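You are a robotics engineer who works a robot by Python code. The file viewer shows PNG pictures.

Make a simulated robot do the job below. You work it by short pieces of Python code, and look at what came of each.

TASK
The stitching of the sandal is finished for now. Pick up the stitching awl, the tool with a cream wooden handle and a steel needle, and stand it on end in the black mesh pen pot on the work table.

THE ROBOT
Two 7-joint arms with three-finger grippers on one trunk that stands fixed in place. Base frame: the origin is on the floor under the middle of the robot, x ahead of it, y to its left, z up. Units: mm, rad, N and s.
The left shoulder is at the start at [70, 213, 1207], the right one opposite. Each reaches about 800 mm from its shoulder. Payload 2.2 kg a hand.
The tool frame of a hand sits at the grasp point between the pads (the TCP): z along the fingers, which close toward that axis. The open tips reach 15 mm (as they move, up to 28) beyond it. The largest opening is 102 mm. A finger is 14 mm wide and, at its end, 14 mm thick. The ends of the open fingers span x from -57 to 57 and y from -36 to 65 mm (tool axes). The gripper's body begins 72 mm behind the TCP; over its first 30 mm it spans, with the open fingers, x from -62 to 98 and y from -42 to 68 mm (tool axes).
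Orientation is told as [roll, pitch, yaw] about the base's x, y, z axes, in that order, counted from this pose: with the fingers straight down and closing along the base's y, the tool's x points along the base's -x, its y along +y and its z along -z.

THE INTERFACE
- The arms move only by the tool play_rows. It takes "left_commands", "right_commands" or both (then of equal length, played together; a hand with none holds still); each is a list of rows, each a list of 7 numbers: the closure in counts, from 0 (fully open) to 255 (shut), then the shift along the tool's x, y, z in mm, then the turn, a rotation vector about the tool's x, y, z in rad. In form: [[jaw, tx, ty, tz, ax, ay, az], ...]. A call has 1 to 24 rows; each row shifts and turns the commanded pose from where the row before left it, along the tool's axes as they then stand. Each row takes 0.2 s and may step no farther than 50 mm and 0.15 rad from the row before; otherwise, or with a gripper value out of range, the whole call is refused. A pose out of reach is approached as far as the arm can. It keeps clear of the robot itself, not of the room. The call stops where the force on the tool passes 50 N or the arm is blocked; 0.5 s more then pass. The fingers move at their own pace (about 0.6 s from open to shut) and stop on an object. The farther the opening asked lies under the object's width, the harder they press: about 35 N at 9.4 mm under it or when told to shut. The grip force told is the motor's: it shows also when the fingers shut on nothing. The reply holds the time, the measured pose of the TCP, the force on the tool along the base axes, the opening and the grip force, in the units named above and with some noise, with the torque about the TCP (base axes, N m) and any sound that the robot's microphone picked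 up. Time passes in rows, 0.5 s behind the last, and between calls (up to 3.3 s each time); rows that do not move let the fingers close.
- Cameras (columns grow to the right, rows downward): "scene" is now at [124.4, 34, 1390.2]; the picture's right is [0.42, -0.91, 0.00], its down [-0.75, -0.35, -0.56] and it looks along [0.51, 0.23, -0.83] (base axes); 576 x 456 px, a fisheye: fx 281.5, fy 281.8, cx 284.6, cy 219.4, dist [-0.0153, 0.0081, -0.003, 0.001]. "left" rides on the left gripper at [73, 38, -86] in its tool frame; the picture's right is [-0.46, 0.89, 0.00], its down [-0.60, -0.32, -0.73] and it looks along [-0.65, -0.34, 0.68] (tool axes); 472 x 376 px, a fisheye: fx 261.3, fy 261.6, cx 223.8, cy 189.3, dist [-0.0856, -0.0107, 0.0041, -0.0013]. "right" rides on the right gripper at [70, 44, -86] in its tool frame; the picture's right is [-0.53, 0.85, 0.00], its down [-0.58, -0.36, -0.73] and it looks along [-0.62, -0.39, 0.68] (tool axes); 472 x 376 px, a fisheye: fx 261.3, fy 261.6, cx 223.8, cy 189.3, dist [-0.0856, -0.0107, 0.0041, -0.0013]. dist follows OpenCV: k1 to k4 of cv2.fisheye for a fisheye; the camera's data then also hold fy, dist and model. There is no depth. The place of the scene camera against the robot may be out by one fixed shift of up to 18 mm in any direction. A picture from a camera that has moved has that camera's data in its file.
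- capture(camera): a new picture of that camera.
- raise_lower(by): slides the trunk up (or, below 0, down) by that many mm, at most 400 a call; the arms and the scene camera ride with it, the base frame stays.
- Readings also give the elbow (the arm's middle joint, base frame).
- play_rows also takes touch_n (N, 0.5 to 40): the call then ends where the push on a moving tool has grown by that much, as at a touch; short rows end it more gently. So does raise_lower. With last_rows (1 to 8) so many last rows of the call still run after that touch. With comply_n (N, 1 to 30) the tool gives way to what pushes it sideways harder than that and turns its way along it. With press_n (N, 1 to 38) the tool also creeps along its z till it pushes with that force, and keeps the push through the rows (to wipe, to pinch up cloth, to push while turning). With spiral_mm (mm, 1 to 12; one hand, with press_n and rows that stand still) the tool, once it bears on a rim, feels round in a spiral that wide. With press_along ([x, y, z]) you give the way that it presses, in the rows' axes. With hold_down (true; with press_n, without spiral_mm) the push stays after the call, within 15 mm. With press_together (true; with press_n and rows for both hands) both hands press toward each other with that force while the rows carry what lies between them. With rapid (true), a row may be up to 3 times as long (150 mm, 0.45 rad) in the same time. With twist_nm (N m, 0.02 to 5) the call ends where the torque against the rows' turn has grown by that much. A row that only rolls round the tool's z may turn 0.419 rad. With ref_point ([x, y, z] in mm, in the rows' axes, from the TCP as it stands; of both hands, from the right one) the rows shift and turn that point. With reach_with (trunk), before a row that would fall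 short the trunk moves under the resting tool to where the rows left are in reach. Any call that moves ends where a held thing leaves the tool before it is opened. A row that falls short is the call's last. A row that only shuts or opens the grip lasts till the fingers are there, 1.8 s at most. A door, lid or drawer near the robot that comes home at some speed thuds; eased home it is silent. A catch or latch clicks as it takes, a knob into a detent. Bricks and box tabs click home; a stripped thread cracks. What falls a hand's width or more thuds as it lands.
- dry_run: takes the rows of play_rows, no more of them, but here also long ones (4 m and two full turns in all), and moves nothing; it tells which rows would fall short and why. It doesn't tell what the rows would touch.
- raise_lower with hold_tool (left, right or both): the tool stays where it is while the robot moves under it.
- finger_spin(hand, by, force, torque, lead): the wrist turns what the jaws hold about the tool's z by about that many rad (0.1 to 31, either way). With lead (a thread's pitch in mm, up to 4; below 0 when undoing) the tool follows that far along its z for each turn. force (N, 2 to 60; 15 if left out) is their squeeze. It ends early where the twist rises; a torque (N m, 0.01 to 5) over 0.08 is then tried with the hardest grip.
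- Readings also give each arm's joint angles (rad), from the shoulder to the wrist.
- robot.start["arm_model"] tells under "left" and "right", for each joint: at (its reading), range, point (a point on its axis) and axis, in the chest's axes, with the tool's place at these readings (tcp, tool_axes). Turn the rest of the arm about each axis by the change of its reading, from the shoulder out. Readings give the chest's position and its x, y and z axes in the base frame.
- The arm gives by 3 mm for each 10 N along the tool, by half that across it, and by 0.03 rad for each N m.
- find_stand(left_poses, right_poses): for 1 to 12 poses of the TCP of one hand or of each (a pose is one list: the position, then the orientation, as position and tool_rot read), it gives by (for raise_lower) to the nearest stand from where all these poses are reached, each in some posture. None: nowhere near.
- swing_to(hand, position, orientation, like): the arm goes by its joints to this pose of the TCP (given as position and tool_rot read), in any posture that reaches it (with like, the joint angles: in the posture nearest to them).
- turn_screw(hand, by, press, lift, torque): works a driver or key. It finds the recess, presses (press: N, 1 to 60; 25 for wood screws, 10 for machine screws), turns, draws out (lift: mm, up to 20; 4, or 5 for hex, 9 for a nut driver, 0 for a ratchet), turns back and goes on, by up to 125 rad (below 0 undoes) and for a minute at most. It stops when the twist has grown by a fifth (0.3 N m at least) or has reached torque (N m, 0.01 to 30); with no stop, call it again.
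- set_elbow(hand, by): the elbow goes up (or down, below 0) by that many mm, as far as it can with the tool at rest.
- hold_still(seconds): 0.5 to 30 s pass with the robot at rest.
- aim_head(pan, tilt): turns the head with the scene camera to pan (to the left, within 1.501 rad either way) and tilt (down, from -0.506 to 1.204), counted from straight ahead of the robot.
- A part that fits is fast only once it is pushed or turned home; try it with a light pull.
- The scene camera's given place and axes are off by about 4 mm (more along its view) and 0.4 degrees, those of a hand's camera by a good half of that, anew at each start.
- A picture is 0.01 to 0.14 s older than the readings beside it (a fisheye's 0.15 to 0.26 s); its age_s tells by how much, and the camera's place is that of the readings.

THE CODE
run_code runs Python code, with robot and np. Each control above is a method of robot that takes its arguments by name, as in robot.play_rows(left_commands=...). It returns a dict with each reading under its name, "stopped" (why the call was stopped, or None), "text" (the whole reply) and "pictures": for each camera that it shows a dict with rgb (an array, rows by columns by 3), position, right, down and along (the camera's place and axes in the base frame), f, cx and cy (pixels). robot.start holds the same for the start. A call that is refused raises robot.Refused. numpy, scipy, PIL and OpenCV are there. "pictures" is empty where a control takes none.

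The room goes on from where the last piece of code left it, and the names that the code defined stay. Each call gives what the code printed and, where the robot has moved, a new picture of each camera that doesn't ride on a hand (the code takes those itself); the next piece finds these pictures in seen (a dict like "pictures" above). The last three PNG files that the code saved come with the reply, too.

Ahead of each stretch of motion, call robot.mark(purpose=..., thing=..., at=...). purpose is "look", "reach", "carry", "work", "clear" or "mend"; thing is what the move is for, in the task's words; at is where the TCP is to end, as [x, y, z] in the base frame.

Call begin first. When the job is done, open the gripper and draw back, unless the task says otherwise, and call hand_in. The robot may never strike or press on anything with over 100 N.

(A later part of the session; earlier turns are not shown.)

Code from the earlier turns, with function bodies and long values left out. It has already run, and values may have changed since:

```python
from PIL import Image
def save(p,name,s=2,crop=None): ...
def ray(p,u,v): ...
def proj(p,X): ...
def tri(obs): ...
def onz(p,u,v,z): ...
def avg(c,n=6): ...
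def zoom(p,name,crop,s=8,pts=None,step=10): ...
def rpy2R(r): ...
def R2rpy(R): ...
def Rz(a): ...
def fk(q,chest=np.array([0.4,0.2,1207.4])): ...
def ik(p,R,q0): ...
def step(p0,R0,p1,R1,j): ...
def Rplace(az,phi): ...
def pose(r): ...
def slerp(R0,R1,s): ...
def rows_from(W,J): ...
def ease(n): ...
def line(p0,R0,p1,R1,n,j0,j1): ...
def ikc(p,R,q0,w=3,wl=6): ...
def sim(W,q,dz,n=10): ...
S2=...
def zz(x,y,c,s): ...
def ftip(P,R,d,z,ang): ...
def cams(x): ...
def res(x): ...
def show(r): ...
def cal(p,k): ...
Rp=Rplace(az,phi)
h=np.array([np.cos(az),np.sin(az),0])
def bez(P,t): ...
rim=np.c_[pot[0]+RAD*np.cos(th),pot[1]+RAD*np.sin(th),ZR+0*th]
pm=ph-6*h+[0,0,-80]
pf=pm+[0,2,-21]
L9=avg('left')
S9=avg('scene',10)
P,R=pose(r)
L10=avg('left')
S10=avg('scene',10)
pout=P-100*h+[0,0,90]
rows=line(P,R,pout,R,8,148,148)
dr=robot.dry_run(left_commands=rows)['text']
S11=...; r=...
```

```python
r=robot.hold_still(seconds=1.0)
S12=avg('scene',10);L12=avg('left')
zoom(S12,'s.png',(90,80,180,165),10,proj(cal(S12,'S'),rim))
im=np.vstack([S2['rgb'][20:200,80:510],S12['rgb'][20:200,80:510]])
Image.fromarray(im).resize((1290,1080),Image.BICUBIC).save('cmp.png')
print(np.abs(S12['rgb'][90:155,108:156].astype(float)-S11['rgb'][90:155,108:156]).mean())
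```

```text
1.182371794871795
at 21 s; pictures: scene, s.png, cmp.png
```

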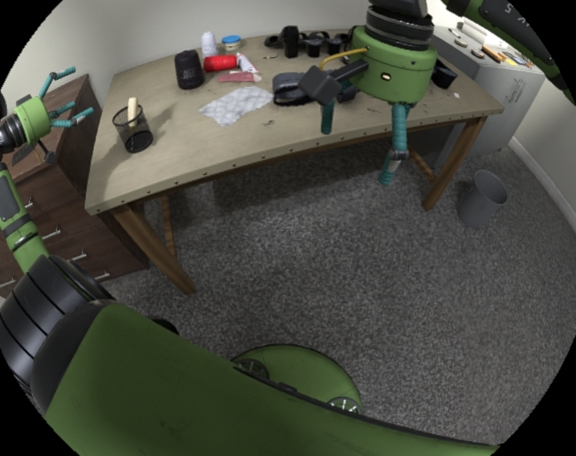

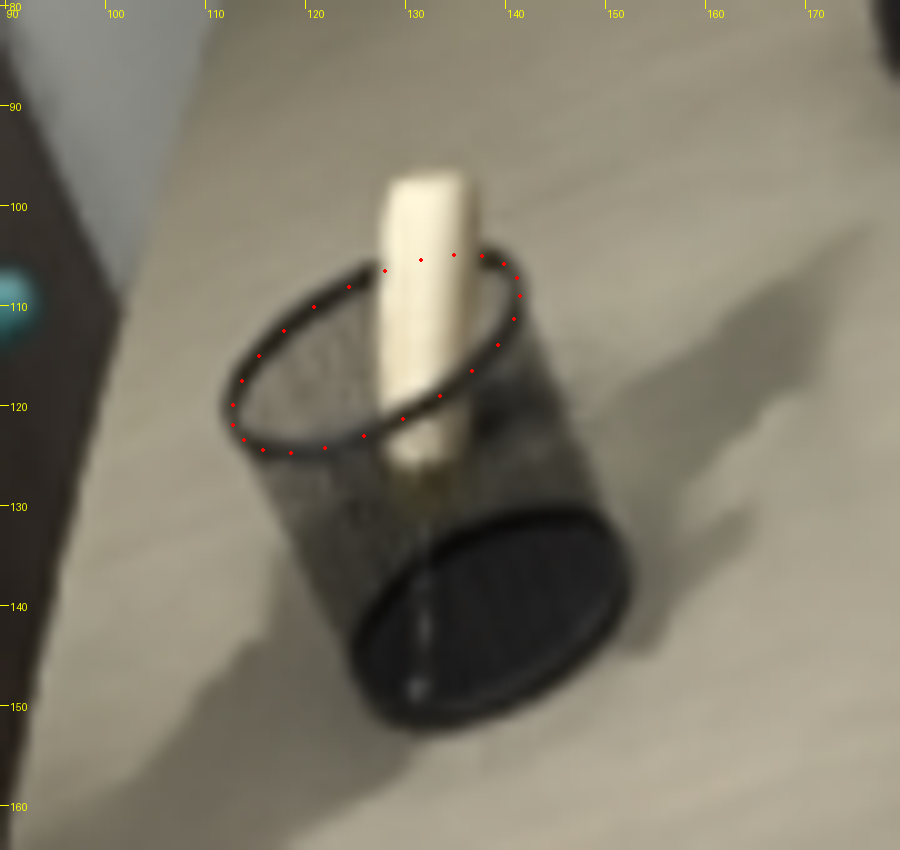

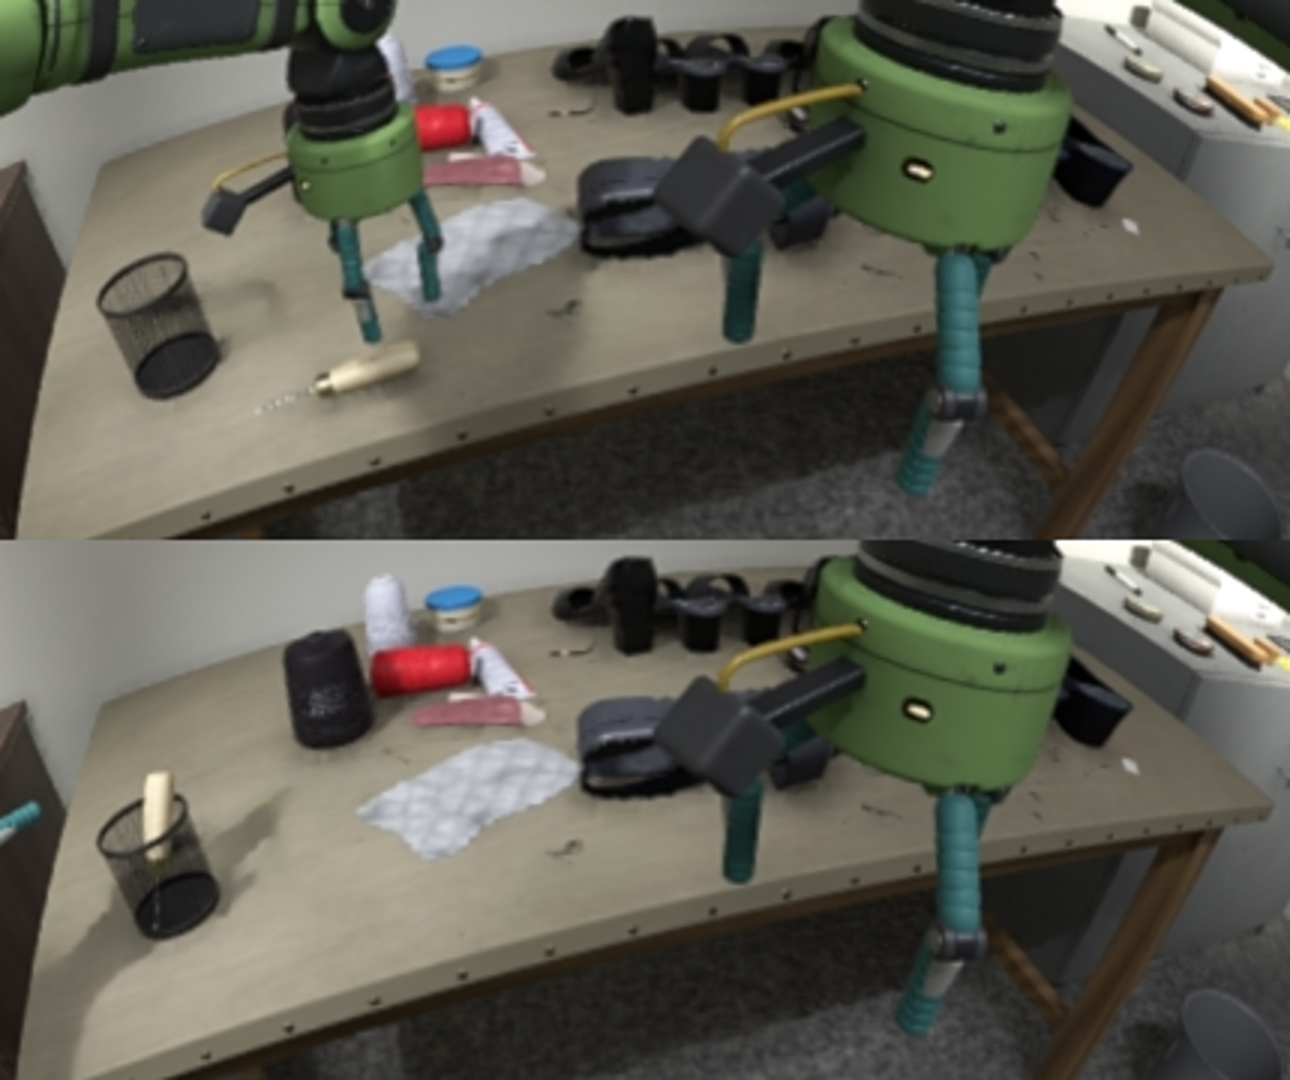

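Request:
hand_in()

```text
Handed in.
```

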